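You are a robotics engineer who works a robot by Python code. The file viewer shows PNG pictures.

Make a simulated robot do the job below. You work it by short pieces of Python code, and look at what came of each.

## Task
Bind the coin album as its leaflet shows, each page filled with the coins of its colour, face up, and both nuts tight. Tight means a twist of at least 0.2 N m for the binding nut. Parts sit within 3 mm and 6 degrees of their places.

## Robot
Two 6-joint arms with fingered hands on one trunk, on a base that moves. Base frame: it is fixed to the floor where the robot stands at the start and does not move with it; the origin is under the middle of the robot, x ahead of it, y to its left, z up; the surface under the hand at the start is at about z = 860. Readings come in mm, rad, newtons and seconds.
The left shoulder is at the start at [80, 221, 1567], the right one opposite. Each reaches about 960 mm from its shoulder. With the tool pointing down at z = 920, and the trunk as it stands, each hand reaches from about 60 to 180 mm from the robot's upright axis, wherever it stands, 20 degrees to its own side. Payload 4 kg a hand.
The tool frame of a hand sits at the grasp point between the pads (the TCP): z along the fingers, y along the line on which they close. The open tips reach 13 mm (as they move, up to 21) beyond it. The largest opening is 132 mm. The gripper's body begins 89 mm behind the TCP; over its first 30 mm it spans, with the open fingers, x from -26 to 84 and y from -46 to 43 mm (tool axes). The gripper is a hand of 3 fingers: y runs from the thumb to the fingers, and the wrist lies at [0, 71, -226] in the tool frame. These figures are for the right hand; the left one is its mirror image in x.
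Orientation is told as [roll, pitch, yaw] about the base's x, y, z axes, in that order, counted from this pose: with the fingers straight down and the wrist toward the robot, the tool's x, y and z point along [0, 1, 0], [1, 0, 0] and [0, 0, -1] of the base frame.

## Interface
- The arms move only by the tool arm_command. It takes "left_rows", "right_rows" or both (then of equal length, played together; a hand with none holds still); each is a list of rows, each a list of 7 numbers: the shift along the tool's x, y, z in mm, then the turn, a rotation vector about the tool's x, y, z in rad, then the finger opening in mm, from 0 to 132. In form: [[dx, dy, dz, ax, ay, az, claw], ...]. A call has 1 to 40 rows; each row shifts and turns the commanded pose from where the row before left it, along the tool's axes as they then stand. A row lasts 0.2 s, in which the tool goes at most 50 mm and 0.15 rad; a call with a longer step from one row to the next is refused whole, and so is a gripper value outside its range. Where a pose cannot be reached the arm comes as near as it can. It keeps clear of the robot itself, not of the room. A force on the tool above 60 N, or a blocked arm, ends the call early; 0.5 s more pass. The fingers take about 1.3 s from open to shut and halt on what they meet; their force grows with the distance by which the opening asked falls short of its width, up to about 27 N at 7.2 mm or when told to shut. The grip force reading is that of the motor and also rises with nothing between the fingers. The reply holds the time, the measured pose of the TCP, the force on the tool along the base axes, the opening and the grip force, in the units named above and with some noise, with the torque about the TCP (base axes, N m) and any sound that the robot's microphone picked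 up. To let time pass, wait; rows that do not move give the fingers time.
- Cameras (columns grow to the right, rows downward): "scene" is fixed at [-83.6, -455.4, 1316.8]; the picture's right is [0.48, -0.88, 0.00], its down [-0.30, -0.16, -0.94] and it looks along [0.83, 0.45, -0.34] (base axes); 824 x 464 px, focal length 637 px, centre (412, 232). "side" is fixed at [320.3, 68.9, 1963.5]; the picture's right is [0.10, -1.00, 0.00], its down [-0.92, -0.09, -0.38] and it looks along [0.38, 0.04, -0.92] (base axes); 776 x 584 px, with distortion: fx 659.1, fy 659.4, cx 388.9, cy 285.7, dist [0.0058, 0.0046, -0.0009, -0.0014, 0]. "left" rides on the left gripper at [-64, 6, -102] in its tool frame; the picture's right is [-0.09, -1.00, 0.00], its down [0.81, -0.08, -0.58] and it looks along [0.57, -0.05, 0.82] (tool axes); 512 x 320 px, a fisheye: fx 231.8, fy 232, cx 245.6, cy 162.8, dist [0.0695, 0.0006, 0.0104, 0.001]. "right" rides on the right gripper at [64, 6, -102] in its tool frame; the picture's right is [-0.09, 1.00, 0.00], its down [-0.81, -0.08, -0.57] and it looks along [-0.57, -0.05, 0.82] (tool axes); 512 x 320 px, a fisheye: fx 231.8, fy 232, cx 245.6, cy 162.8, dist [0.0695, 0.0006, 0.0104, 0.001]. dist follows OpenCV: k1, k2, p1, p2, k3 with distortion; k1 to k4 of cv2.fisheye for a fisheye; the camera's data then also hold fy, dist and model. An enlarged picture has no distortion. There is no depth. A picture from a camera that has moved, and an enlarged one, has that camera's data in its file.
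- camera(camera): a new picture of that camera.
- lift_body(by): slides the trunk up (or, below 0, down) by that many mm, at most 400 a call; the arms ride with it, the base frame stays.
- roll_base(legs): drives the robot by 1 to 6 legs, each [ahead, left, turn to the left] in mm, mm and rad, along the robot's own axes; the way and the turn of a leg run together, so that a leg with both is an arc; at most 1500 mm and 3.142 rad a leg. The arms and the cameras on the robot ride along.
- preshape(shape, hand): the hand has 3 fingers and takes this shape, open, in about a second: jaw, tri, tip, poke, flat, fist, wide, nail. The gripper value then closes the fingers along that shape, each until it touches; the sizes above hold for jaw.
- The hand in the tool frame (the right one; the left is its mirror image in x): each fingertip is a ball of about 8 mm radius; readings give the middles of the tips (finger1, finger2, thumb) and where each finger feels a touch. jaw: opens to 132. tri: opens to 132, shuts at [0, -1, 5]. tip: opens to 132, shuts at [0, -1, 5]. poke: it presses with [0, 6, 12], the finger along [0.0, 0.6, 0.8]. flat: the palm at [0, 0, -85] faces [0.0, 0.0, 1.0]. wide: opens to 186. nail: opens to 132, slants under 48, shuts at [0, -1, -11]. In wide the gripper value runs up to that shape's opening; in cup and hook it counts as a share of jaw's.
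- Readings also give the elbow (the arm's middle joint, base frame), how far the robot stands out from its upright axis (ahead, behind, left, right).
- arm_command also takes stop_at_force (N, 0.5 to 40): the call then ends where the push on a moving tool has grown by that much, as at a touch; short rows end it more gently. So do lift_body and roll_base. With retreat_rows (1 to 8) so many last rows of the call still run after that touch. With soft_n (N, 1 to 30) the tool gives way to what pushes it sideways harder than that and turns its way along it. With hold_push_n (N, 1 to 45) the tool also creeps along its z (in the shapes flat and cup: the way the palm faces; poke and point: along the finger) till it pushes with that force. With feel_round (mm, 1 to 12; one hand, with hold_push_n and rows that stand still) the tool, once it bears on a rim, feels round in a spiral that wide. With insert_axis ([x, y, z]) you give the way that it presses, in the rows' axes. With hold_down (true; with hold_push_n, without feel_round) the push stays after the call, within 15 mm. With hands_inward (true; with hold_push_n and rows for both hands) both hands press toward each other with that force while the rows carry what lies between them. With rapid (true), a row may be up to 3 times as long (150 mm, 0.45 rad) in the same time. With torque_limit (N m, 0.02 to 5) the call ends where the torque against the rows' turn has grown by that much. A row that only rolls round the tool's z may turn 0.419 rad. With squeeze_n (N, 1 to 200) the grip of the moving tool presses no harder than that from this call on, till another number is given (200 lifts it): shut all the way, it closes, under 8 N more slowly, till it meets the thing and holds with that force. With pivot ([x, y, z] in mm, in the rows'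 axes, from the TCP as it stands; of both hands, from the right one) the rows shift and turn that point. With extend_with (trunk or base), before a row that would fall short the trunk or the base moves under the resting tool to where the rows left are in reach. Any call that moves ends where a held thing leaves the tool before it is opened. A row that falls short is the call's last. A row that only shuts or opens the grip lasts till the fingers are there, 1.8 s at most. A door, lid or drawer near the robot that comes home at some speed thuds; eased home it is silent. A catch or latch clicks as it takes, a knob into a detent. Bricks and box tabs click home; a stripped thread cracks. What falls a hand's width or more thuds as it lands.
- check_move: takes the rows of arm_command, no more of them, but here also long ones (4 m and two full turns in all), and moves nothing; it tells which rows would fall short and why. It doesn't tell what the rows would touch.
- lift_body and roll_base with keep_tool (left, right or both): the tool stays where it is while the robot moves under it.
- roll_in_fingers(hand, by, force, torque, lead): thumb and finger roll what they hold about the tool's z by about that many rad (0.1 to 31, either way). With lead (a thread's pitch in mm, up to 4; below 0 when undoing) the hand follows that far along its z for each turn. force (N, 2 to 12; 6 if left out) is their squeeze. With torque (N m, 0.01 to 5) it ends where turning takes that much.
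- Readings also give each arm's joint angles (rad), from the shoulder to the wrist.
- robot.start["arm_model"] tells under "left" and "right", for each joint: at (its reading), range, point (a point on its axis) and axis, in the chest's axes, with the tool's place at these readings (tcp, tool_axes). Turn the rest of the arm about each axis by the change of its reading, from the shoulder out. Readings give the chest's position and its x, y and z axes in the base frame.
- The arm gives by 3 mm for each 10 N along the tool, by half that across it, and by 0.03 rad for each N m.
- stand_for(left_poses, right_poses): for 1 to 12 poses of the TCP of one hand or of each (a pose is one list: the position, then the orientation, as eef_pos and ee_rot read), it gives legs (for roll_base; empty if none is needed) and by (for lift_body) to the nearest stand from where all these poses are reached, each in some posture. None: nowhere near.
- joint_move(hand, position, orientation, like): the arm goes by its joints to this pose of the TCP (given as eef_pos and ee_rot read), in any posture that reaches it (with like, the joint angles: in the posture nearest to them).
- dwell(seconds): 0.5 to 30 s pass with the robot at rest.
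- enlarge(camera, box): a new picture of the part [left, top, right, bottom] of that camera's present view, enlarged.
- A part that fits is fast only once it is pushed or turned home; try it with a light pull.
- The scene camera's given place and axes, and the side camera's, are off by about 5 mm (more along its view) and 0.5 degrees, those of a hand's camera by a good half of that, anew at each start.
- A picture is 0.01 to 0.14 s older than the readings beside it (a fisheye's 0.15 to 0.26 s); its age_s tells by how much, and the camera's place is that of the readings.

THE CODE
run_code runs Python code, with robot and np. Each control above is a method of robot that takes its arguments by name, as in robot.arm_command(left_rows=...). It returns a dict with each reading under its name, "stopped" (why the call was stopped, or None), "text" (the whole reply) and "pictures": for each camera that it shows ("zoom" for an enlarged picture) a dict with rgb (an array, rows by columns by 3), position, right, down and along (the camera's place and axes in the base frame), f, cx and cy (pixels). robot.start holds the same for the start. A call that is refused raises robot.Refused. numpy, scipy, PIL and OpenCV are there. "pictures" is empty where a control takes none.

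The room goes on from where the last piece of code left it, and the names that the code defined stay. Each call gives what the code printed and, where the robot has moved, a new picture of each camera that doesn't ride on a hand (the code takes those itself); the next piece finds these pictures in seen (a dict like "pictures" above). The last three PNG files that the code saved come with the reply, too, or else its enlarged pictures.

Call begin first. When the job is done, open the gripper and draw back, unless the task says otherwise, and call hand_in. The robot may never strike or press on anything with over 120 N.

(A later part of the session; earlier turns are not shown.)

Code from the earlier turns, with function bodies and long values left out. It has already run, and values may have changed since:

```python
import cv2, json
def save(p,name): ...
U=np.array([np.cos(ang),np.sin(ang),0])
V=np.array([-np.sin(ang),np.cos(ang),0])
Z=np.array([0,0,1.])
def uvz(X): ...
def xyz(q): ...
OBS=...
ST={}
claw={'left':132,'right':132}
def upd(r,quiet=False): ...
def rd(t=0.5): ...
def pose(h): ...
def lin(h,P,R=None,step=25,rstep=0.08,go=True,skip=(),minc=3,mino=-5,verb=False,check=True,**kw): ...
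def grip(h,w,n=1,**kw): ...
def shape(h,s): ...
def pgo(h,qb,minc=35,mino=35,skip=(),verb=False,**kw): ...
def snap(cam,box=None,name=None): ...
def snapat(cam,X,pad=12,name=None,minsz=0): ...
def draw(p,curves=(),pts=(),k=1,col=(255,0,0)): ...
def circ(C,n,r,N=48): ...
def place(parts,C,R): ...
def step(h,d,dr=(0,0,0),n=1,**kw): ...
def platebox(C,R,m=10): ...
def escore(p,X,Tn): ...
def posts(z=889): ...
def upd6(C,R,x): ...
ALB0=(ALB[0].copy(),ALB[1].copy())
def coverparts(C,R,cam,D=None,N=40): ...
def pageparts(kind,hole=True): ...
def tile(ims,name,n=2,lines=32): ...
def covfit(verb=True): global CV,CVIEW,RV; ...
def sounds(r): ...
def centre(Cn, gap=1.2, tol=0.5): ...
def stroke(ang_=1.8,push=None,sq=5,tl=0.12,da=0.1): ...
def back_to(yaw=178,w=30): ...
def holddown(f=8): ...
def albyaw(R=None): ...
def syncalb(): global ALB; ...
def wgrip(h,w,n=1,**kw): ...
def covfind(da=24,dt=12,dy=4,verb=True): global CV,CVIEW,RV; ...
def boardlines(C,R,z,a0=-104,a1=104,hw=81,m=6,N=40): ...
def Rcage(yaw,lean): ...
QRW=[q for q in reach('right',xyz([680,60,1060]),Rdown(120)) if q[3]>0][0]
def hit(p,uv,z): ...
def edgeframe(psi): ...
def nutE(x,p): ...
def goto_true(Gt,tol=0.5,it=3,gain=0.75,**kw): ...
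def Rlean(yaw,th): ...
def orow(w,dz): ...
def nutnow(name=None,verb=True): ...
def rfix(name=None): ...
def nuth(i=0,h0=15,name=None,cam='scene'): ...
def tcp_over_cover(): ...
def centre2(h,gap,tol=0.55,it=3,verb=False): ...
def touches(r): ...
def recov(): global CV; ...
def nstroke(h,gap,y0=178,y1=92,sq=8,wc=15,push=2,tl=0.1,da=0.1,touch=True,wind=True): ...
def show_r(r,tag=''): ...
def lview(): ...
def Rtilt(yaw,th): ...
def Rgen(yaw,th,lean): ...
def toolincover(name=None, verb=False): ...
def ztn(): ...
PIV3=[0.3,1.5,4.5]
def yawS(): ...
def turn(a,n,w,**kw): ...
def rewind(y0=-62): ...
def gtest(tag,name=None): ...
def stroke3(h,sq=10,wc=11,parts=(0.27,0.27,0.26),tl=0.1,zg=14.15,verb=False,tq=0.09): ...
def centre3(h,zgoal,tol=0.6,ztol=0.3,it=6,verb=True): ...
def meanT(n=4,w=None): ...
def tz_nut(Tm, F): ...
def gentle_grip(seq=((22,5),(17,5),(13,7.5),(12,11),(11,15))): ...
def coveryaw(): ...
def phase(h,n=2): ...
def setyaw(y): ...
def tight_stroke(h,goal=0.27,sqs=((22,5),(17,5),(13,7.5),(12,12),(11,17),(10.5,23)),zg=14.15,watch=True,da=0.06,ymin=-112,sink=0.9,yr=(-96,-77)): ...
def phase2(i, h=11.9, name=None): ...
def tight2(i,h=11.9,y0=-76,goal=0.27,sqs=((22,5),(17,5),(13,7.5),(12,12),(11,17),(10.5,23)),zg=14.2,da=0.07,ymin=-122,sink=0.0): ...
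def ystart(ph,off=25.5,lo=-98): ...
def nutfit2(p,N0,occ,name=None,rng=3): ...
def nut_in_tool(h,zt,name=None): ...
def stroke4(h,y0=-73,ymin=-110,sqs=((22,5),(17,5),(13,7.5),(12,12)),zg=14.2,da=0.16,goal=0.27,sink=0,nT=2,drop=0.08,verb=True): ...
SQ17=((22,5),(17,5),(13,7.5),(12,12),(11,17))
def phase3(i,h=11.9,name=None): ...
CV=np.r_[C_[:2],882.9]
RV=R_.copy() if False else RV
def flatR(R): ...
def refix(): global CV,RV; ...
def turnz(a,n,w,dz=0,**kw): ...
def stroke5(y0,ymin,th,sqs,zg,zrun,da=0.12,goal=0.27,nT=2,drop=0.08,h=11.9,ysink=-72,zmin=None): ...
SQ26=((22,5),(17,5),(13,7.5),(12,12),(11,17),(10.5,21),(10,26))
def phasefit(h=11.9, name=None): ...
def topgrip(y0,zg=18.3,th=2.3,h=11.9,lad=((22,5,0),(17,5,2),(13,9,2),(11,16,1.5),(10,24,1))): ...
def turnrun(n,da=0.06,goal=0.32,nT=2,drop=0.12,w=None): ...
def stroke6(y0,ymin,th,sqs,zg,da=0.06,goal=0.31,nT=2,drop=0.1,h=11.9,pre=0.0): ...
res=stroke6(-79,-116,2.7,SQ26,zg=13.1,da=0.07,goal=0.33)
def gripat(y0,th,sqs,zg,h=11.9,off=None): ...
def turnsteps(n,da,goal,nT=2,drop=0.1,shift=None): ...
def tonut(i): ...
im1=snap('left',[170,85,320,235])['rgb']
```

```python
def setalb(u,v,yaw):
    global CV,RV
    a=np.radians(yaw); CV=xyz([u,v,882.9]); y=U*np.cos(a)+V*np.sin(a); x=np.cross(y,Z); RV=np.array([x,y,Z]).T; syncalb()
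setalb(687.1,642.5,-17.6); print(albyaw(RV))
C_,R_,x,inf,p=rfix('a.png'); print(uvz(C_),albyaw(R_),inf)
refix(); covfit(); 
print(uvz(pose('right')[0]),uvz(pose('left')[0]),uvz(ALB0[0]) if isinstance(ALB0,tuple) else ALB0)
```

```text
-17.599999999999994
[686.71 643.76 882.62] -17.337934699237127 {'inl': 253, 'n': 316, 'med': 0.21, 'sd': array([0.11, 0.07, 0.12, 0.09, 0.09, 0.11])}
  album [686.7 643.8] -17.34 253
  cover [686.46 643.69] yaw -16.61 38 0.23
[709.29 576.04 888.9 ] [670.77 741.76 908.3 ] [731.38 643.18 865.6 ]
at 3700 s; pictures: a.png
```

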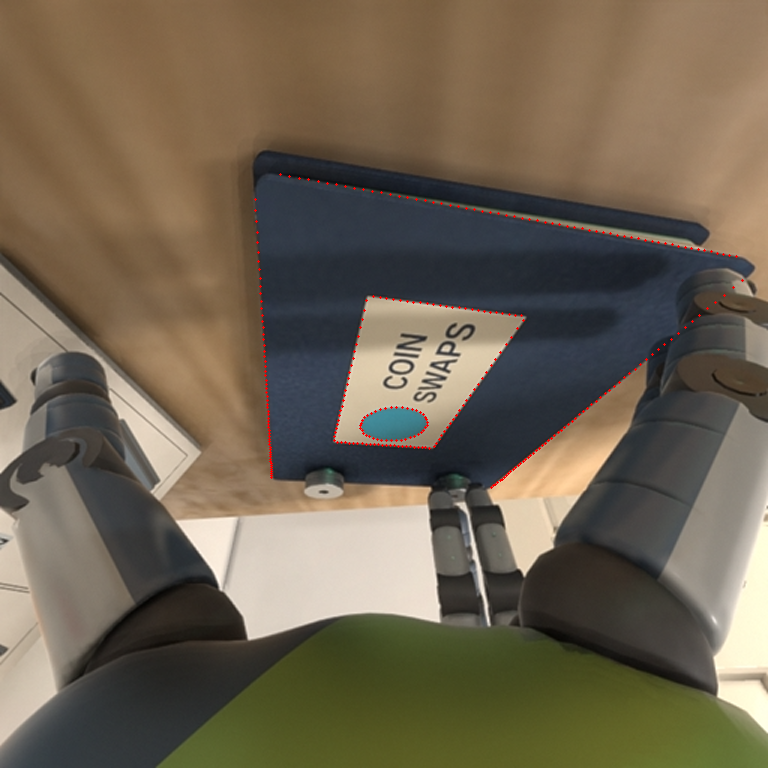

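```python
refix()
step('left',Z*30,n=4); rd()
def cageP(z,al=68): P=CV+RV[:,0]*al; P=P.copy(); P[2]=z; return P
print(list(OBS.keys()))
r=lin('right',cageP(893),Rcage(180,13),step=10,skip=('album','posts'),minc=3,mino=10,verb=True); rd(); refix()
r=lin('right',cageP(874),Rcage(180,13),step=5,skip=('album','posts'),minc=0,mino=10,stop_at_force=5); rd()
print(r['stopped'],uvz(pose('right')[0]),ST['right_contact_force'],ST['right_fingertips'])
snap('right',None,'a.png');
```

```text
album [686.7 643.8] -17.32 255
['table', 'tray', 'pages', 'coins', 'shelf', 'wall', 'sign', 'album', 'posts', 'leaf0', 'leaf1', 'leaf2', 'leaf3', 'leaf4', 'leaf5', 'leaf6', 'leaf7', 'blocks']
lin right 7 {'room': (24.9, 'table', 6), 'other': (13.9, (3, 24)), 'body': 63.6, 'margin': 0.19, 'minJ6': 0.89} [-0.87  0.34  1.18  2.52  1.1   1.42]
  album [687.8 645.2] -17.27 313
None [666.25 579.73 874.8 ] [-0.4, 0.7, -0.6] [[11.4, 101.5, -12.8], [-11.7, 101.2, -13.5], [0.1, -102.4, -13.5]]
at 3705 s; pictures: scene, side, a.png
```

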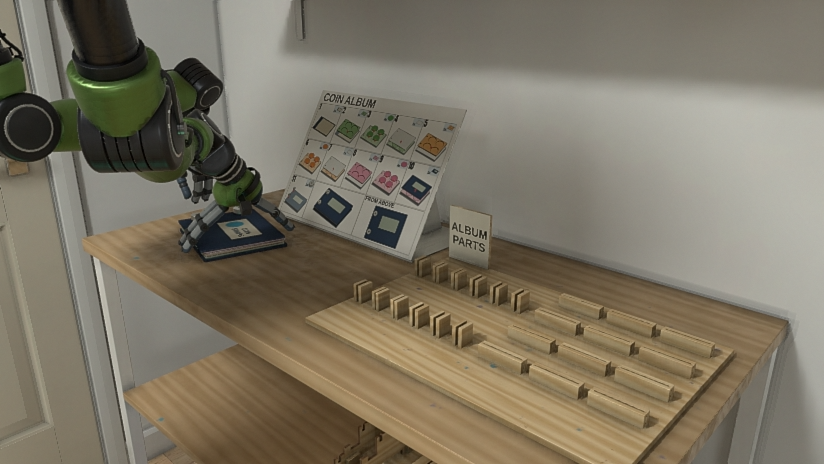

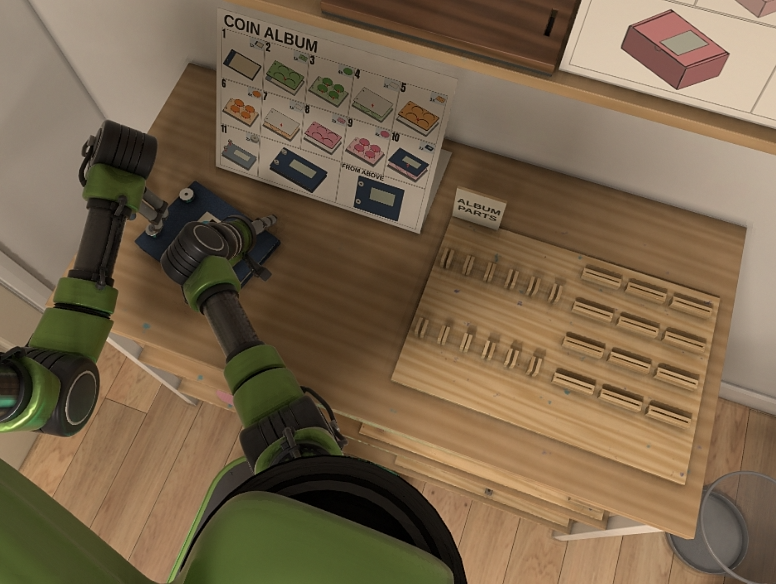

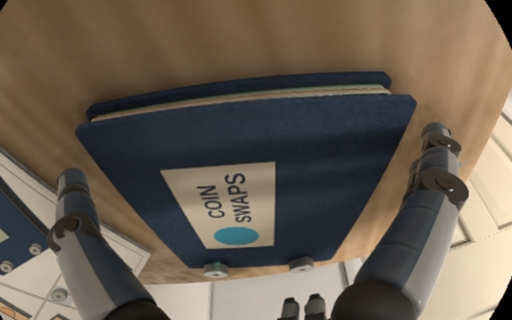

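```python
def show_R(r,tag=''): print(tag,'w',r['right_width'],'gf',r['right_gripper_force'],'F',r['right_contact_force'],'T',r['right_wrist_torque'],uvz(np.array(r['right_eef_pos'])).round(1),r.get('right_touch'),(r['stopped'] or '')[:100],sounds(r)[:-1])
for w,sq in ((172,6),(163,6),(156,8),(152,10)):
    r=wgrip('right',w,n=2,squeeze_n=sq); show_R(r,w)
print(r['right_fingertips'])
snap('right',None,'a.png');
```

```text
172 w 170.8 gf 0.1 F [1.0, 0.4, 0.9] T [0.0, 0.03, -0.03] [666.2 579.7 874.7] None  []
163 w 162.0 gf 2.7 F [1.8, 2.8, 0.3] T [-0.01, -0.1, 0.08] [665.8 580.1 874.5] [None, None, [-0.3, -80.6, -9.9]]  []
156 w 162.4 gf 8.0 F [1.0, 2.3, 0.4] T [-0.08, -0.22, 0.09] [667.2 582.2 874.5] [[11.1, 82.0, -11.6], [-11.3, 81.2, -5.9], [0.0, -80.0, -9.1]]  []
152 w 161.3 gf 9.9 F [1.0, 0.0, 1.3] T [-0.09, -0.16, 0.04] [667.5 582.3 875. ] None  []
[[12.2, 87.9, -2.8], [-11.9, 85.5, -2.2], [0.2, -87.6, -3.7]]
at 3709 s; pictures: scene, side, a.png
```

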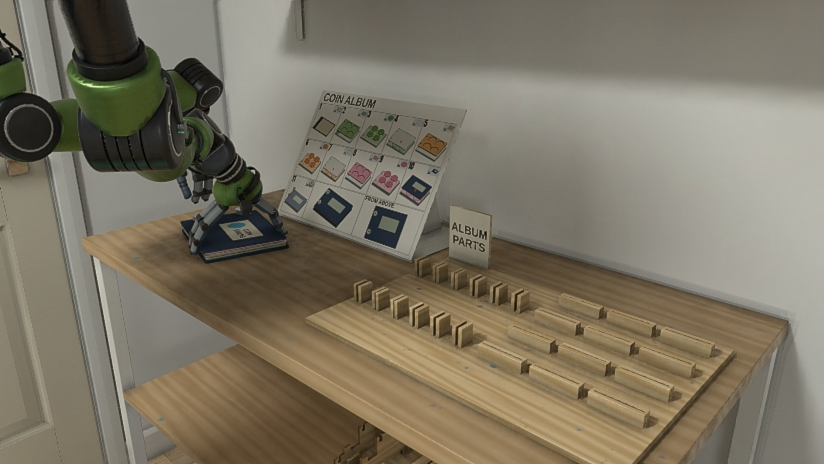

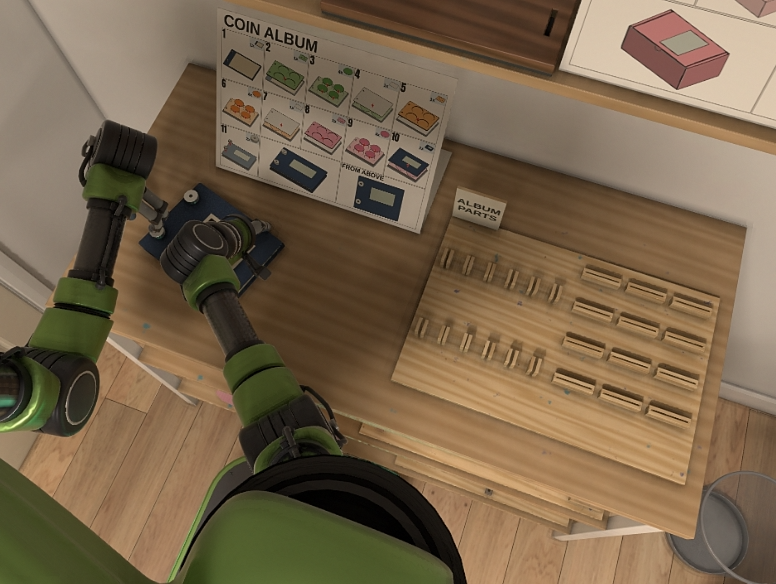

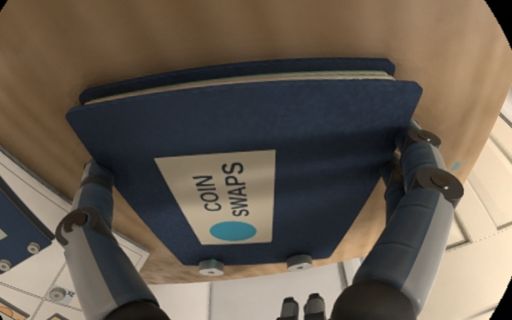

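```python
setalb(720,644,3.0)
r=lin('right',cageP(874.8,60),Rcage(180,13),step=8,rstep=0.05,skip=('album','posts'),minc=0,mino=5,verb=True,stop_at_force=15); show_R(r,'moved')
r=wgrip('right',185,n=2); show_R(r,'open'); rd()
r=step('right',Z*16,n=3); rd()
def rfind(da=20,dt=10,dy=6):
    global CV,RV
    p=snap('right',[60,60,440,300]); parts=coverparts(CV,RV,p['position'],N=40)[1:]
    best=max((escore(p,*place(parts,*upd6(CV,RV,[a,t,0,0,0,y]))),a,t,y) for a in np.arange(-da,da+.1,1.5) for t in np.arange(-dt,dt+.1,1.5) for y in np.arange(-dy,dy+.1,1.5))
    CV,RV=upd6(CV,RV,[best[1],best[2],0,0,0,best[3]]); refix()
rfind(); rfix('a.png');
```

```text
lin right 9 {'room': (2.9, 'table', 6), 'other': (19.9, (3, 24)), 'body': 68.3, 'margin': 0.13, 'minJ6': 0.75} [-0.74  0.47  0.92  2.73  0.75  0.98]
moved w 161.7 gf 9.8 F [0.3, 2.0, -0.9] T [0.0, -0.11, 0.01] [721.2 581.8 873.5] None  []
open w 184.7 gf 0.0 F [0.0, 0.0, 0.1] T [-0.02, 0.01, -0.02] [721.5 581.8 873.9] None  []
  album [721.6 635.2] 1.14 184
at 3718 s; pictures: scene, side, a.png
```

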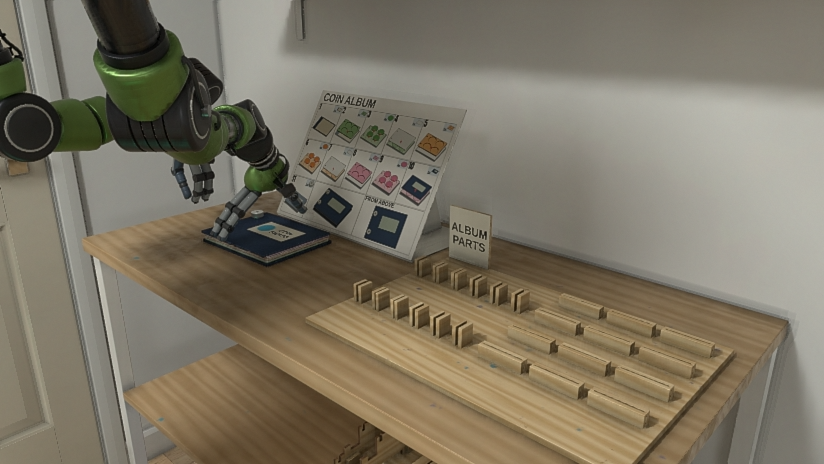

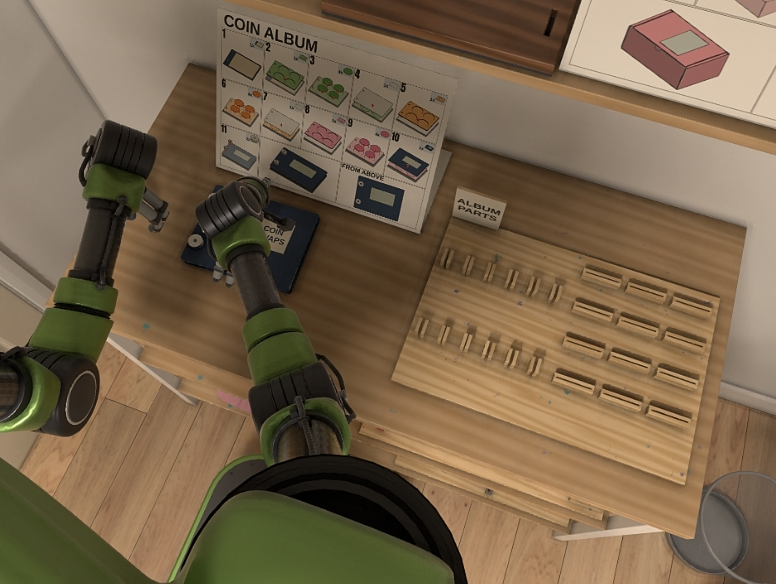

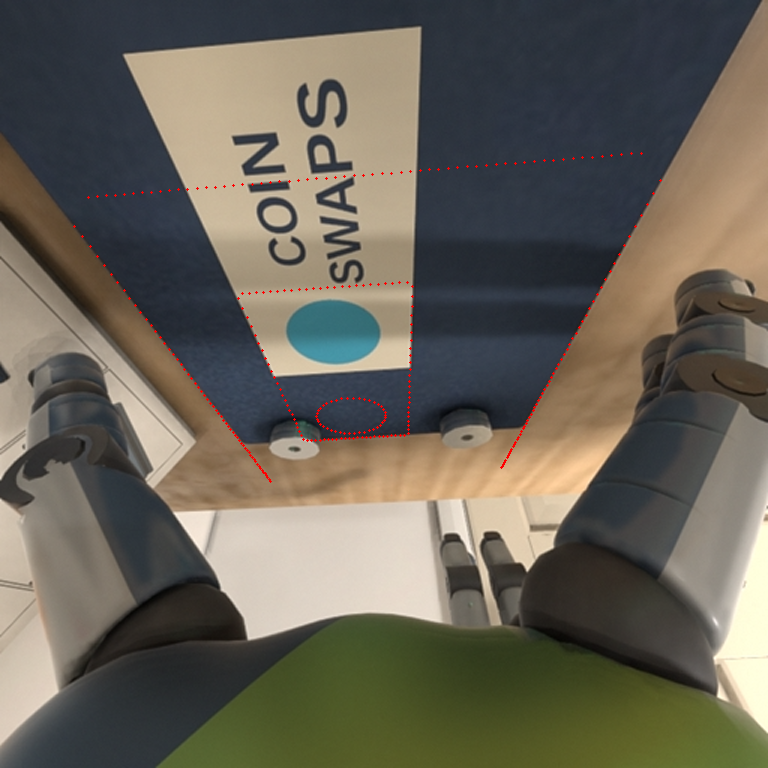

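```python
r=step('right',Z*60-U*8,n=5); rd(); r=wgrip('right',130); 
setalb(722,572,1.1)
r=pgo('right',QRW); rd()
p=covfind(da=21,dt=9,dy=4); syncalb(); covfit(); syncalb()
save(draw(p,[place(pageparts('cover'),CV,RV)[0]],k=1.3),'a.png')
```

```text
cover [722.42 571.3 ] yaw 1.46 275 0.16
  cover [722.41 571.28] yaw 1.45 273 0.18
at 3727 s; pictures: scene, side, a.png
```

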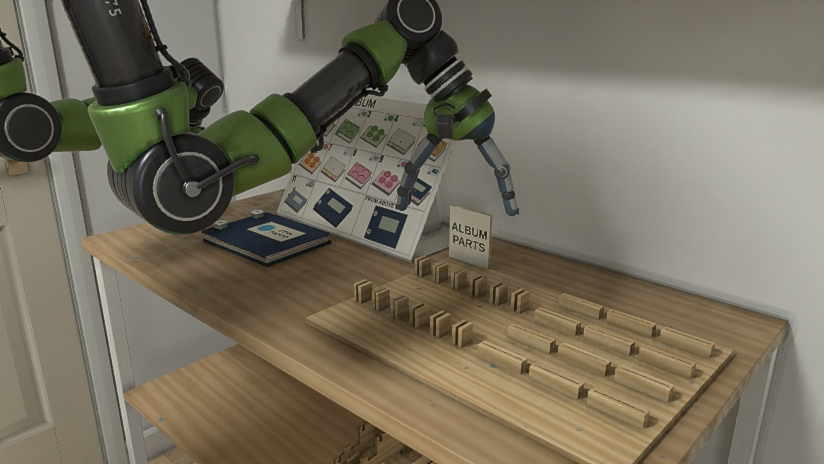

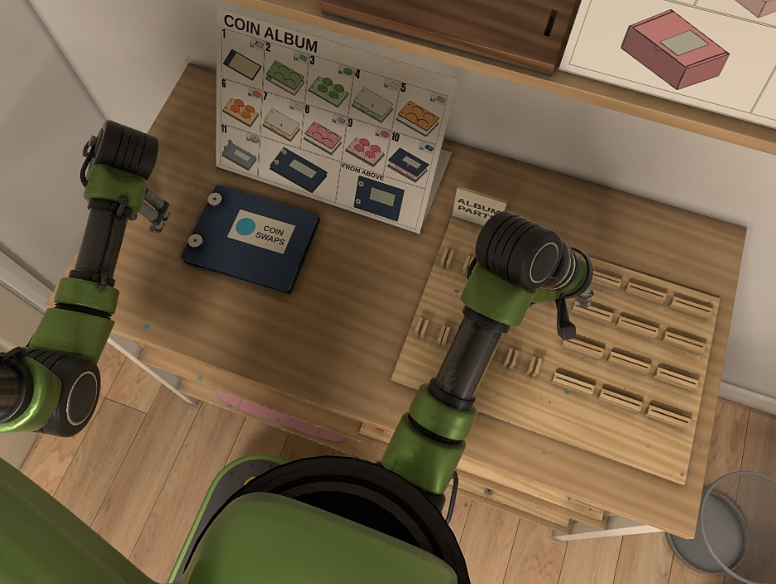

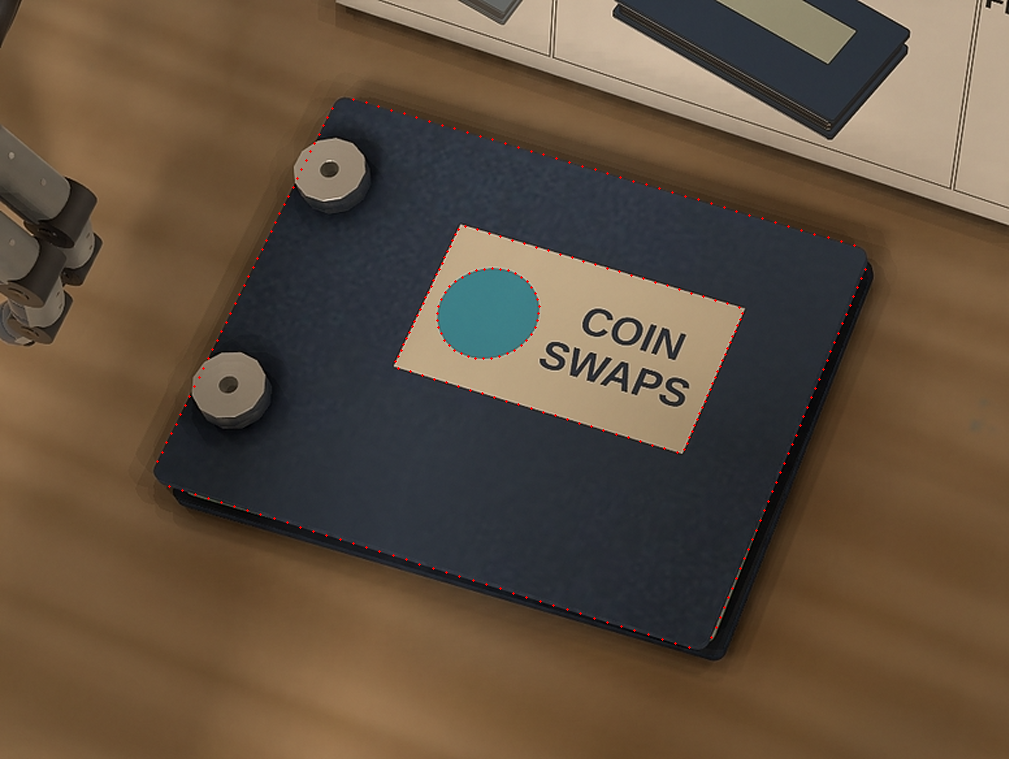

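```python
ims=[]
for i in (0,1):
    c=posts(888)[i]
    ims.append(snapat('scene',np.vstack([circ(c-Z*28,Z,34),circ(c+Z*10,Z,30)]),0)['rgb'])
for i in (0,1):
    c=posts(890)[i]
    ims.append(snapat('side',circ(c,Z,26),0)['rgb'])
ims=[cv2.resize(i,(700,700*i.shape[0]//i.shape[1])) for i in ims]
print([i.shape for i in ims])
save(np.hstack([cv2.resize(i,(700,600)) for i in ims[:2]]),'a.png'); save(np.hstack([cv2.resize(i,(600,600)) for i in ims[2:]]),'b.png')
snapat('scene',platebox(CV-Z*8,RV,12),0,) 
p=snapat('scene',platebox(CV-Z*8,RV,12),0); save(p,'c.png')
print(nuth(0,12),nuth(1,12))
```

```text
[(394, 700, 3), (394, 700, 3), (526, 700, 3), (526, 700, 3)]
(11.95, -1.02, array([ 0.2, -0.1]), 62, 39) (11.65, 3.13, array([0.4, 3.7]), 8, 45)
at 3727 s; pictures: a.png, b.png, c.png
```

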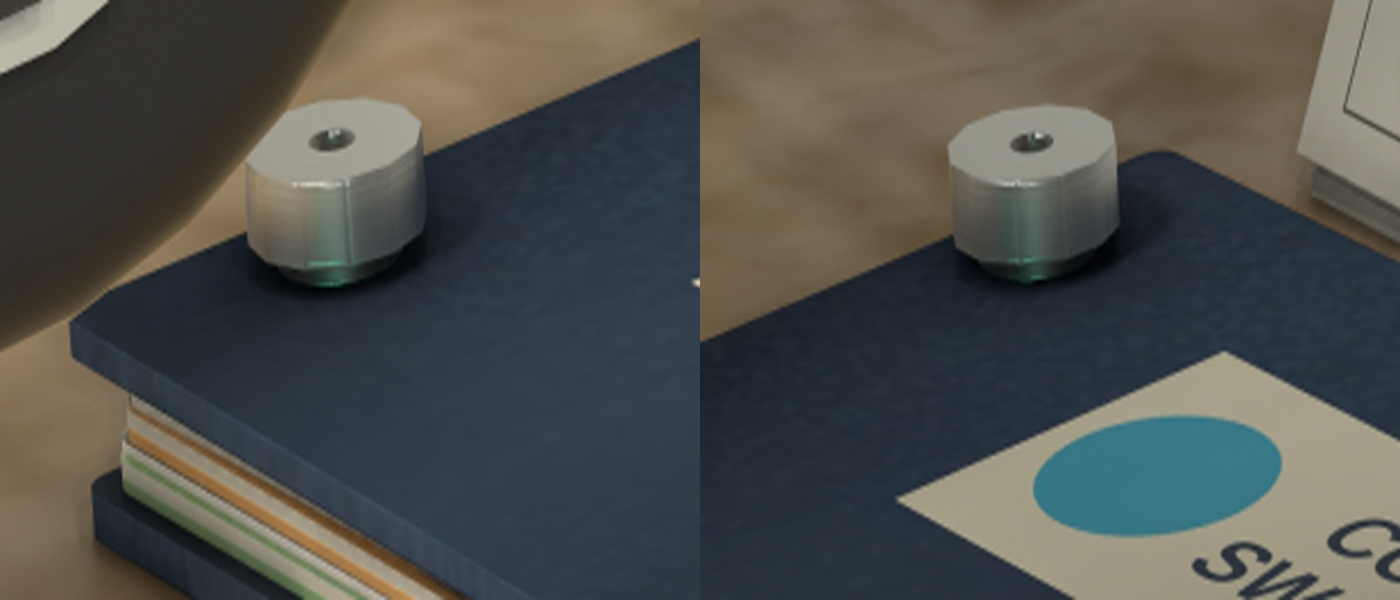

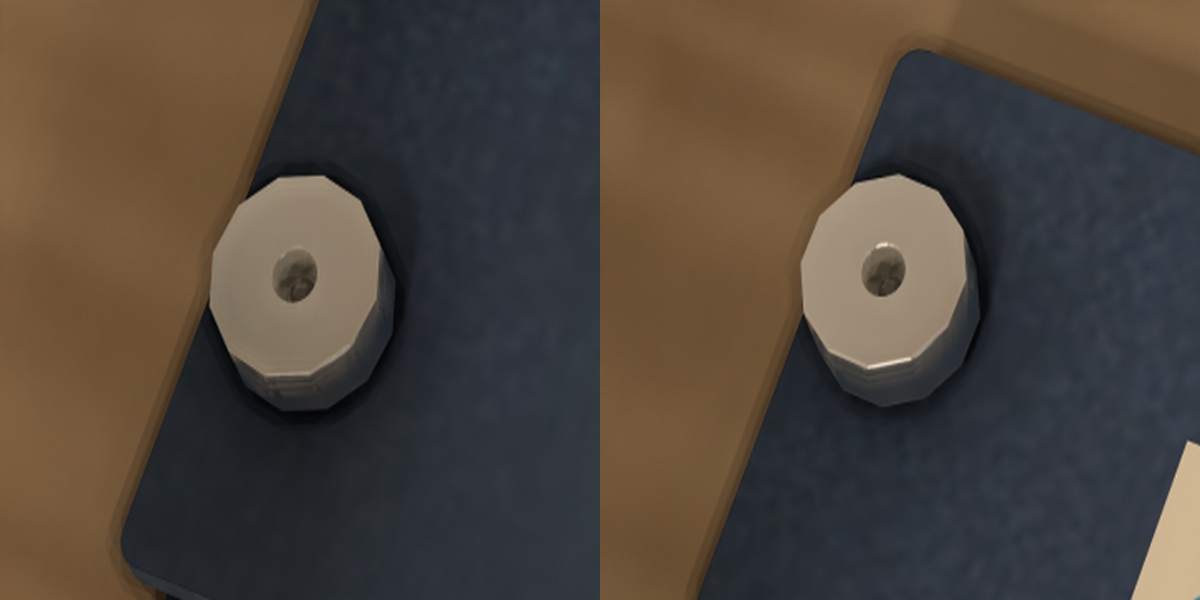

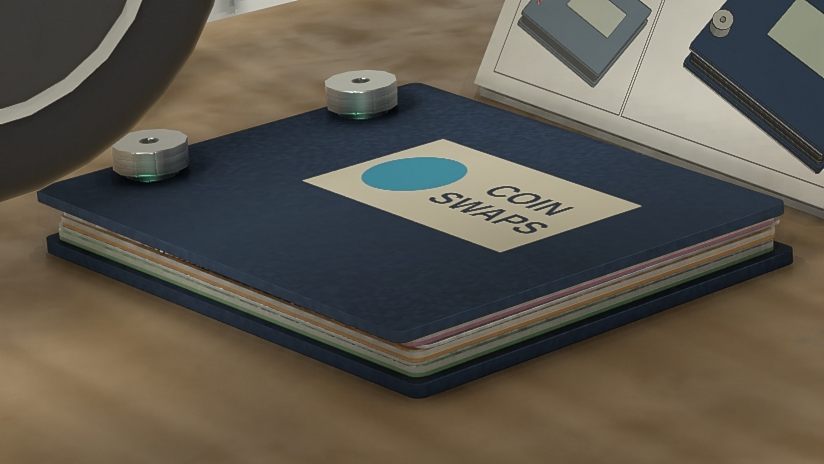

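```python
def holepic(h=11.9):
    P,R=pose('left'); N0=P-Z*(ztn()-h)+R@np.array([0.3,2.2,0])*np.array([1,1,0])
    return snapat('left',circ(N0,Z,16),0)
lin('left',posts(940)[1],Rtilt(-90,2.7),minc=3,mino=10); rd()
tonut(1); pf=holepic(); save(pf,'b.png')
if gripat(-75,2.3,SQ17,13.2):
    for k in range(3):
        r=step('left',V*24+U*1.0,n=8,stop_at_force=12); show_r(r,'drag')
        if r['stopped'] or r['left_width']<14.5: break
grip('left',30); ph=phase3(1); _,N=phasefit()
setalb(uvz(N)[0]-45+2,uvz(N)[1]-88,1.5); p=covfind(da=9,dt=6,dy=8); syncalb(); covfit(); syncalb()
```

```text
phase 14.7 inl 98 med 0.17 top [766.8 661.7 894.5]
START yaw -75.5 zt 13.2 z 897.5 err [ 0.5  0.2 -0. ]
    grip Tz 0.083 w 17.9 gf 17.4 F [0.3, 0.7, 0.4] z 896.0 [[-8.3, 11.0, 5.0], [7.0, 13.6, 4.6], [0.8, -9.0, 3.1]]
drag t 3749.9 w 18.1 gf 17.1 F [-0.2, -2.5, 0.5] T [-0.02, -0.02, 0.1] z 897.0 [5.0, 5.1, 3.1] RF [0.2, -0.1, 0.5]  []
drag t 3751.9 w 18.3 gf 17.2 F [-0.9, -3.4, 0.3] T [-0.04, -0.03, 0.12] z 896.5 [4.5, 4.7, 3.2] RF [-0.2, 0.8, -1.0]  []
drag t 3753.9 w 18.3 gf 17.0 F [-0.3, -2.3, 0.5] T [-0.03, 0.02, 0.09] z 896.0 [4.0, 5.1, 2.7] RF [-0.3, 0.1, -0.4]  []
PHASE 13.9 82
  phase 15.6 inl 100 med 0.15 top [769.7 733.1 895.3]
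  cover [727.56 641.95] yaw 2.5 230 0.15
  cover [727.6  641.99] yaw 2.48 233 0.16
at 3759 s; pictures: scene, side, b.png
```

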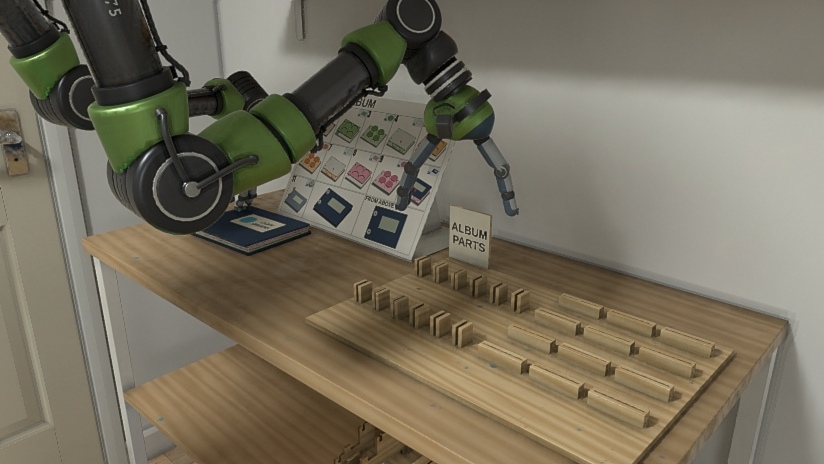

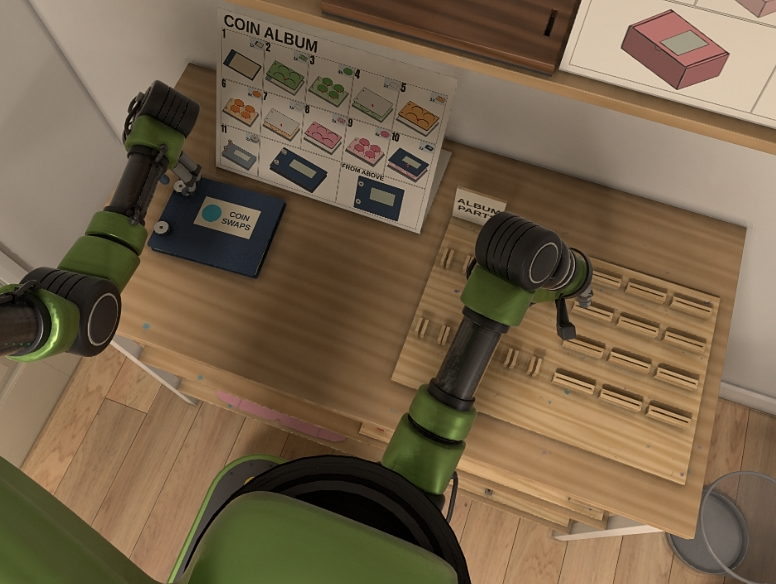

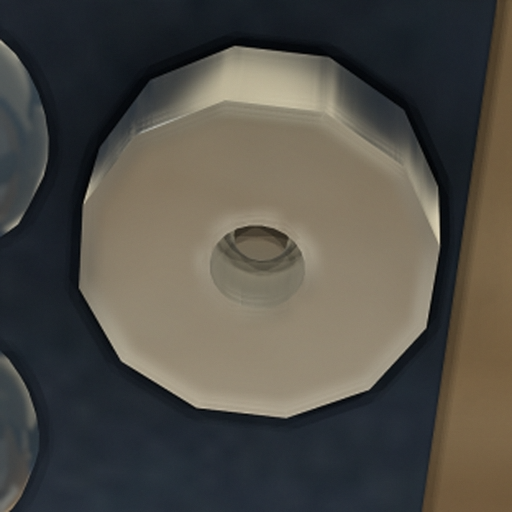

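```python
def holecrop(i):
    ph,N=tonut(i); p=snapat('left',circ(N,Z,16),0)
    d=N-p['position']; print('   view',uvz(d/np.linalg.norm(d)).round(3),np.linalg.norm(d).round(1),p['f'])
    return p,N
pf,Nf=holecrop(1); pn,Nn=holecrop(0)
def proj1(p,X):
    d=X-p['position']; z=d@p['along']; return np.array([p['cx']+p['f']*(d@p['right'])/z,p['cy']+p['f']*(d@p['down'])/z])
out=[]
for p,N in ((pn,Nn),(pf,Nf)):
    c=proj1(p,N); print(c)
    M=np.array([[5,0,350-5*c[0]],[0,5,350-5*c[1]]]); im=cv2.warpAffine(p['rgb'],M,(700,700),flags=cv2.INTER_CUBIC)
    im=np.clip((im.astype(float)-30)*1.7,0,255).astype(np.uint8); out.append(im)
tile(out,'a.png',n=2,lines=50)
```

```text
phase 15.5 inl 105 med 0.13 top [769.6 732.7 894.5]
   view [ 0.5  -0.01 -0.87] 135.9 1910.0
  phase 7.7 inl 106 med 0.29 top [679.5 728.3 894.5]
   view [ 0.5  -0.02 -0.86] 137.3 1910.0
[261.24 272.31]
[266.24 270.52]
at 3769 s; pictures: scene, side, a.png
```

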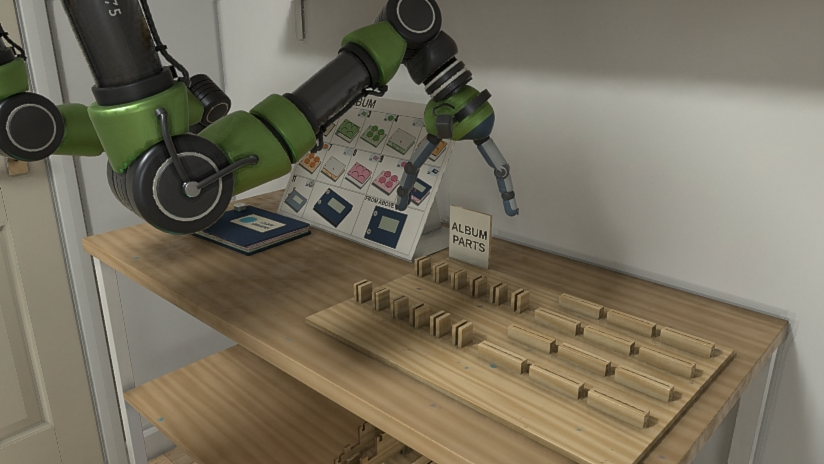

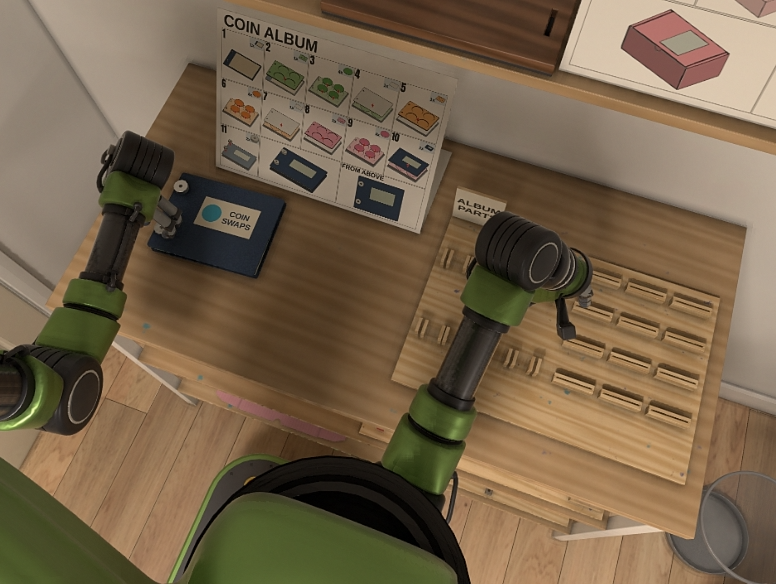

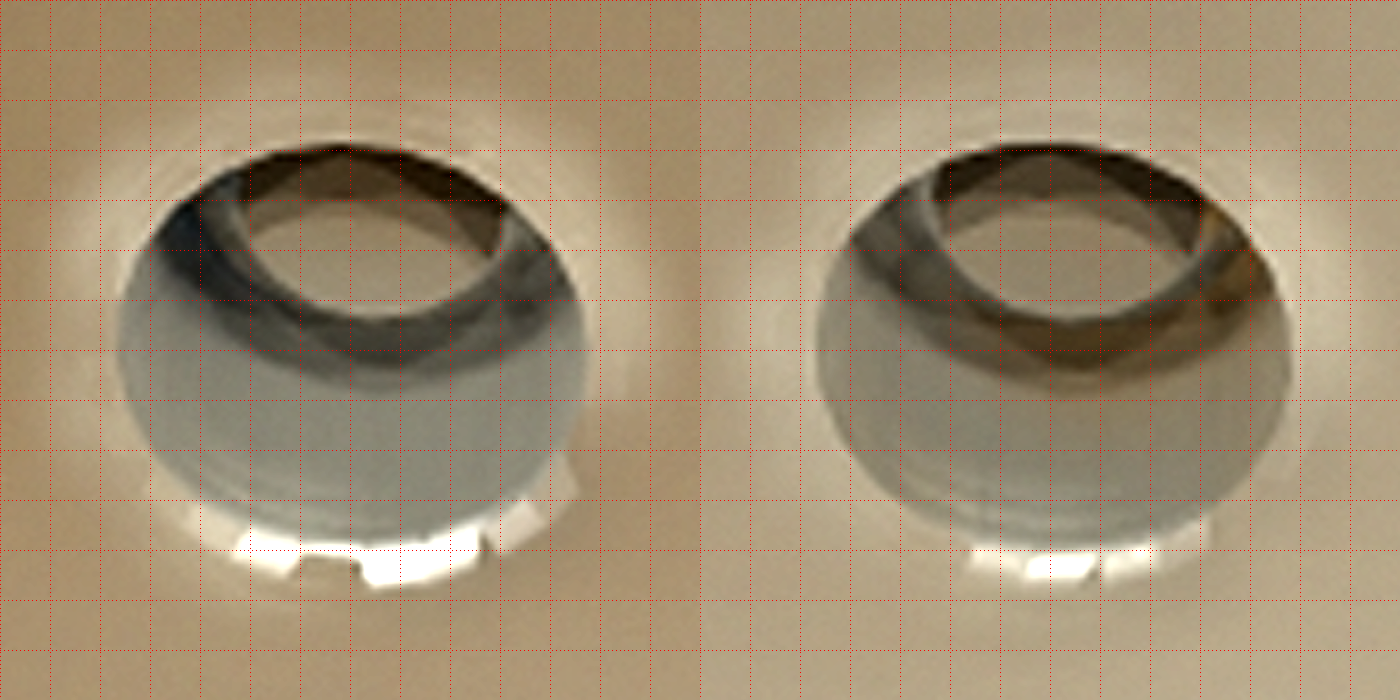

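```python
tonut(1)
if gripat(-106,2.7,SQ26,13.0): print(turnsteps(4,-0.04,0.23))
grip('left',30); step('left',Z*max(0,23-ztn()),n=3); rd(); phasefit(); covfit(); syncalb()
```

```text
phase 15.4 inl 102 med 0.11 top [769.2 733.2 894.5]
START yaw -106.0 zt 13.0 z 897.3 err [0.1 0.  0. ]
    grip Tz -0.02 w 18.1 gf 18.2 F [0.7, 1.8, 0.1] z 896.6 [[-6.9, 10.9, 5.7], [8.1, 10.8, 4.6], [-1.0, -10.2, 2.6]]
    -104.0 Tz -0.107 w 18.1 gf 26.1 F [-0.4, 0.3, -0.6] z 896.9 [(-8.3, 4.0), (7.3, 4.9), (-0.8, 2.4)] RF [-0.2, 0.0, 0.7]  []
    -101.9 Tz -0.207 w 17.8 gf 26.4 F [-0.6, -0.6, 0.2] z 896.5 [(-7.8, 4.5), (8.2, 4.7), (-1.0, 2.6)] RF [0.0, 0.3, -0.1]  []
    -99.4 Tz -0.23 w 17.8 gf 26.2 F [-0.9, -0.2, 0.2] z 896.7 [(-8.3, 4.0), (8.8, 5.2), (-0.1, 3.0)] RF [0.0, -0.5, -0.8]  []
    -97.5 Tz -0.23 w 17.8 gf 26.4 F [-1.2, 1.5, -0.2] z 898.1 [(-7.7, 4.5), (8.9, 4.7), (-0.6, 3.3)] RF [0.2, -0.3, -0.2]  []
('ok', 0.23)
  phase 20.0 inl 98 med 0.17 top [769.7 732.1 895.3]
  cover [727.91 641.01] yaw 2.57 235 0.15
at 3803 s; pictures: scene, side, 5425_zoom.png, 5451_zoom.png, 5452_zoom.png
```

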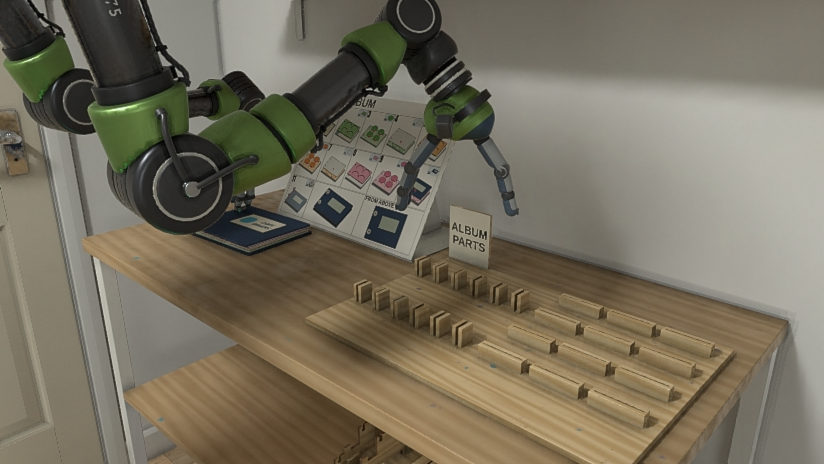

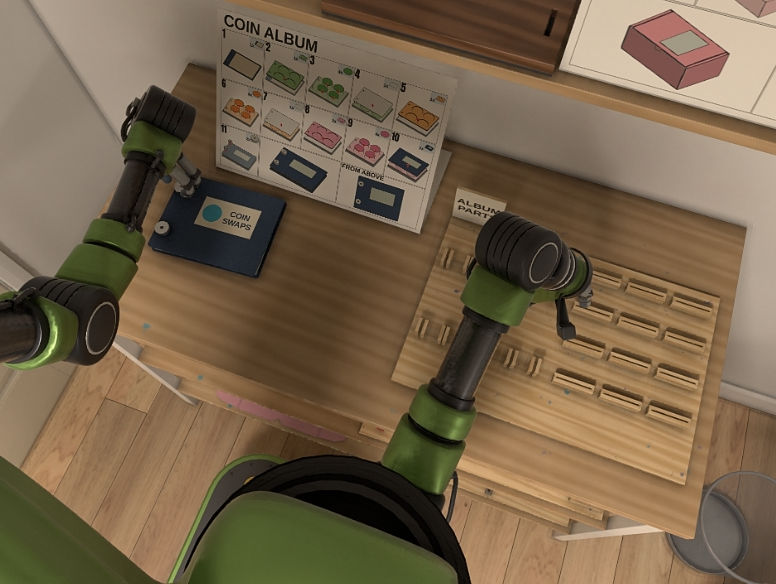

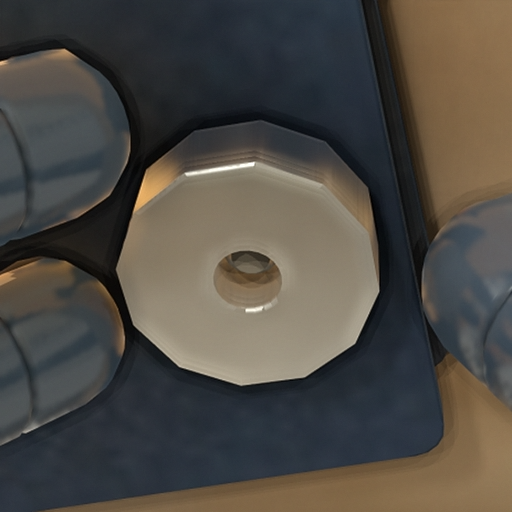

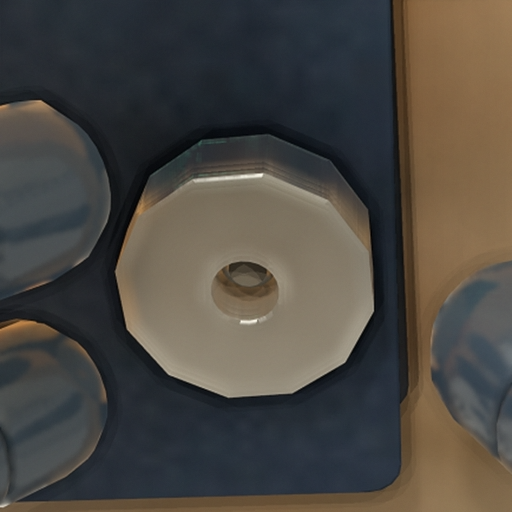

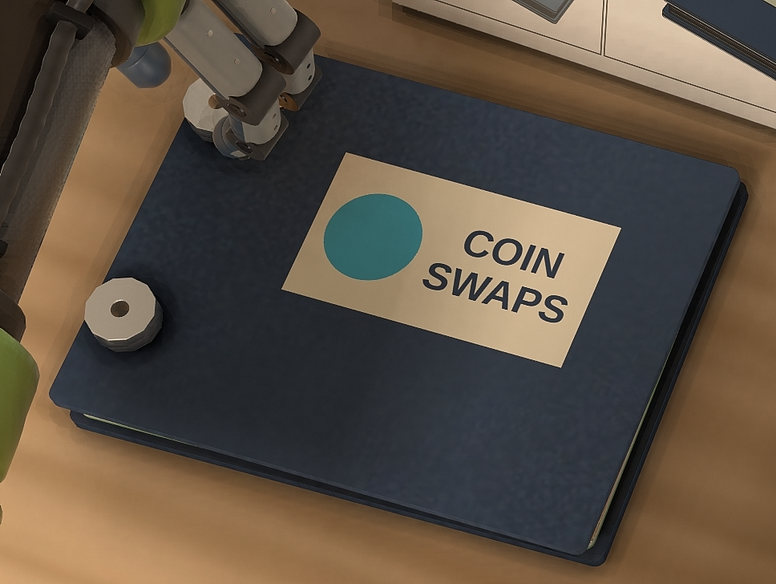

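```python
tonut(0)
ok=gripat(-58,3.5,((22,5),(17,5),(13,7.5)),12.3)
r=meanT(3)[1]; show_r(r,'hold')
im1=snap('left',[170,85,320,235])['rgb']
grip('left',30); step('left',Z*max(0,23-ztn()),n=3); rd(); lin('left',pose('left')[0],Rtilt(-88,2.7),minc=0,mino=10); rd(); phasefit(); covfit(); syncalb(); save(im1,'a.png')
```

```text
phase 7.8 inl 105 med 0.18 top [680.  726.5 894.5]
START yaw -57.8 zt 12.9 z 897.2 err [ 0.7  0.3 -0.6]
    grip Tz 0.05 w 14.7 gf 6.2 F [-0.1, -0.6, 0.4] z 896.3 [[-10.1, 11.4, 4.9], [9.3, 10.4, 4.5], [0.9, -9.3, 3.2]]
hold t 3830.0 w 14.4 gf 5.2 F [0.2, -0.3, 1.2] T [0.04, -0.03, 0.08] z 896.3 None RF [0.8, -0.6, 0.0]  []
  phase 5.1 inl 93 med 0.2 top [678.3 723.3 895.3]
  cover [722.62 636.01] yaw -0.14 240 0.2
at 3835 s; pictures: scene, side, a.png
```

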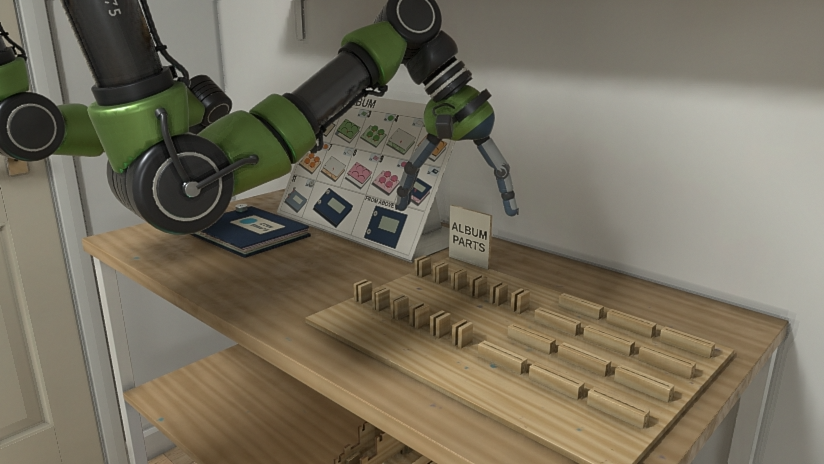

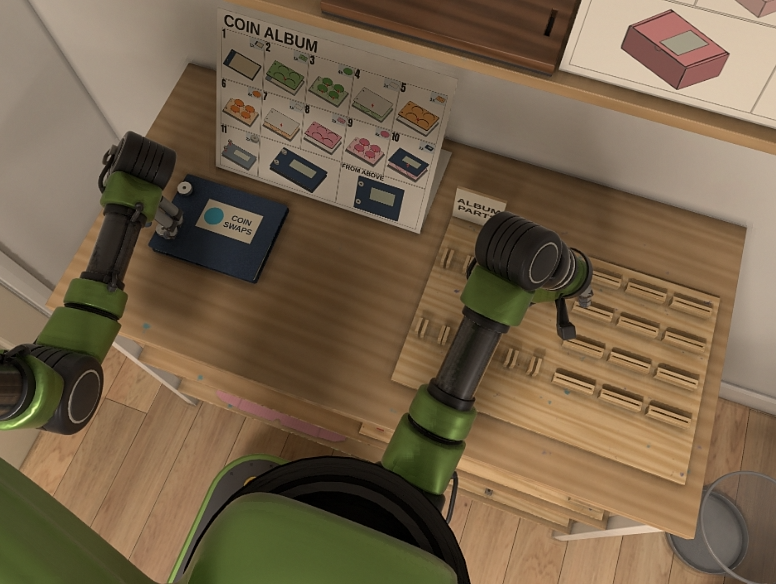

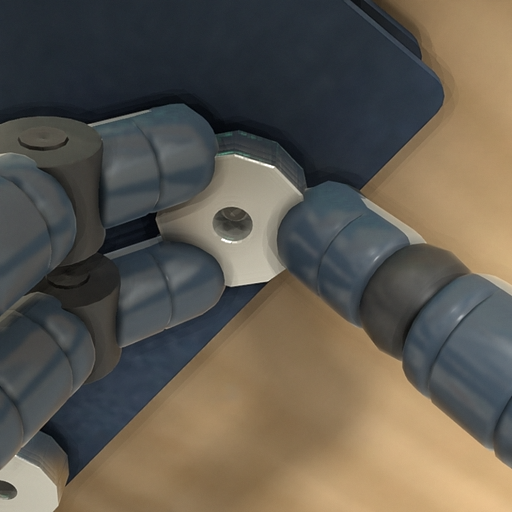

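```python
step('left',Z*15,n=3); rd()
r=shape('right','poke'); rd(); print({k:ST[k] for k in ST if k.startswith('right')}); print(claw)
P,R=pose('right'); print(uvz(P),uvz(R[:,1]),uvz(R[:,2]))
p=snapat('scene',np.array([P+xyz([a*90,b*90,c]) for a in (-1,1) for b in (-1,1) for c in (-20,150)]),0); save(p,'a.png')
snap('right',None,'b.png');
```

```text
{'right_eef_pos': [677.0, -111.4, 1057.2], 'right_ee_rot': [0.005, -0.003, 1.849], 'right_contact_force': [0.5, -0.3, -0.4], 'right_wrist_torque': [0.0, -0.01, -0.01], 'right_width': 0.1, 'right_gripper_force': 0.1, 'right_shape': 'poke', 'right_fingertips': [[12.2, 14.4, -22.5], [-11.8, 14.3, -21.8], [0.4, 27.2, -13.6]], 'right_joint angles': [0.126, 0.099, 0.0, 2.007, 2.608, 1.627, 0.747], 'right_elbow': [366.3, 72.7, 1142.6], 'right_mean force': [0.25, -0.33, -0.01]}
{'left': 30, 'right': 132}
[ 683.54   59.27 1057.2 ] [-0.5   0.86  0.  ] [-0.01  0.   -1.  ]
at 3839 s; pictures: scene, side, a.png, b.png
```

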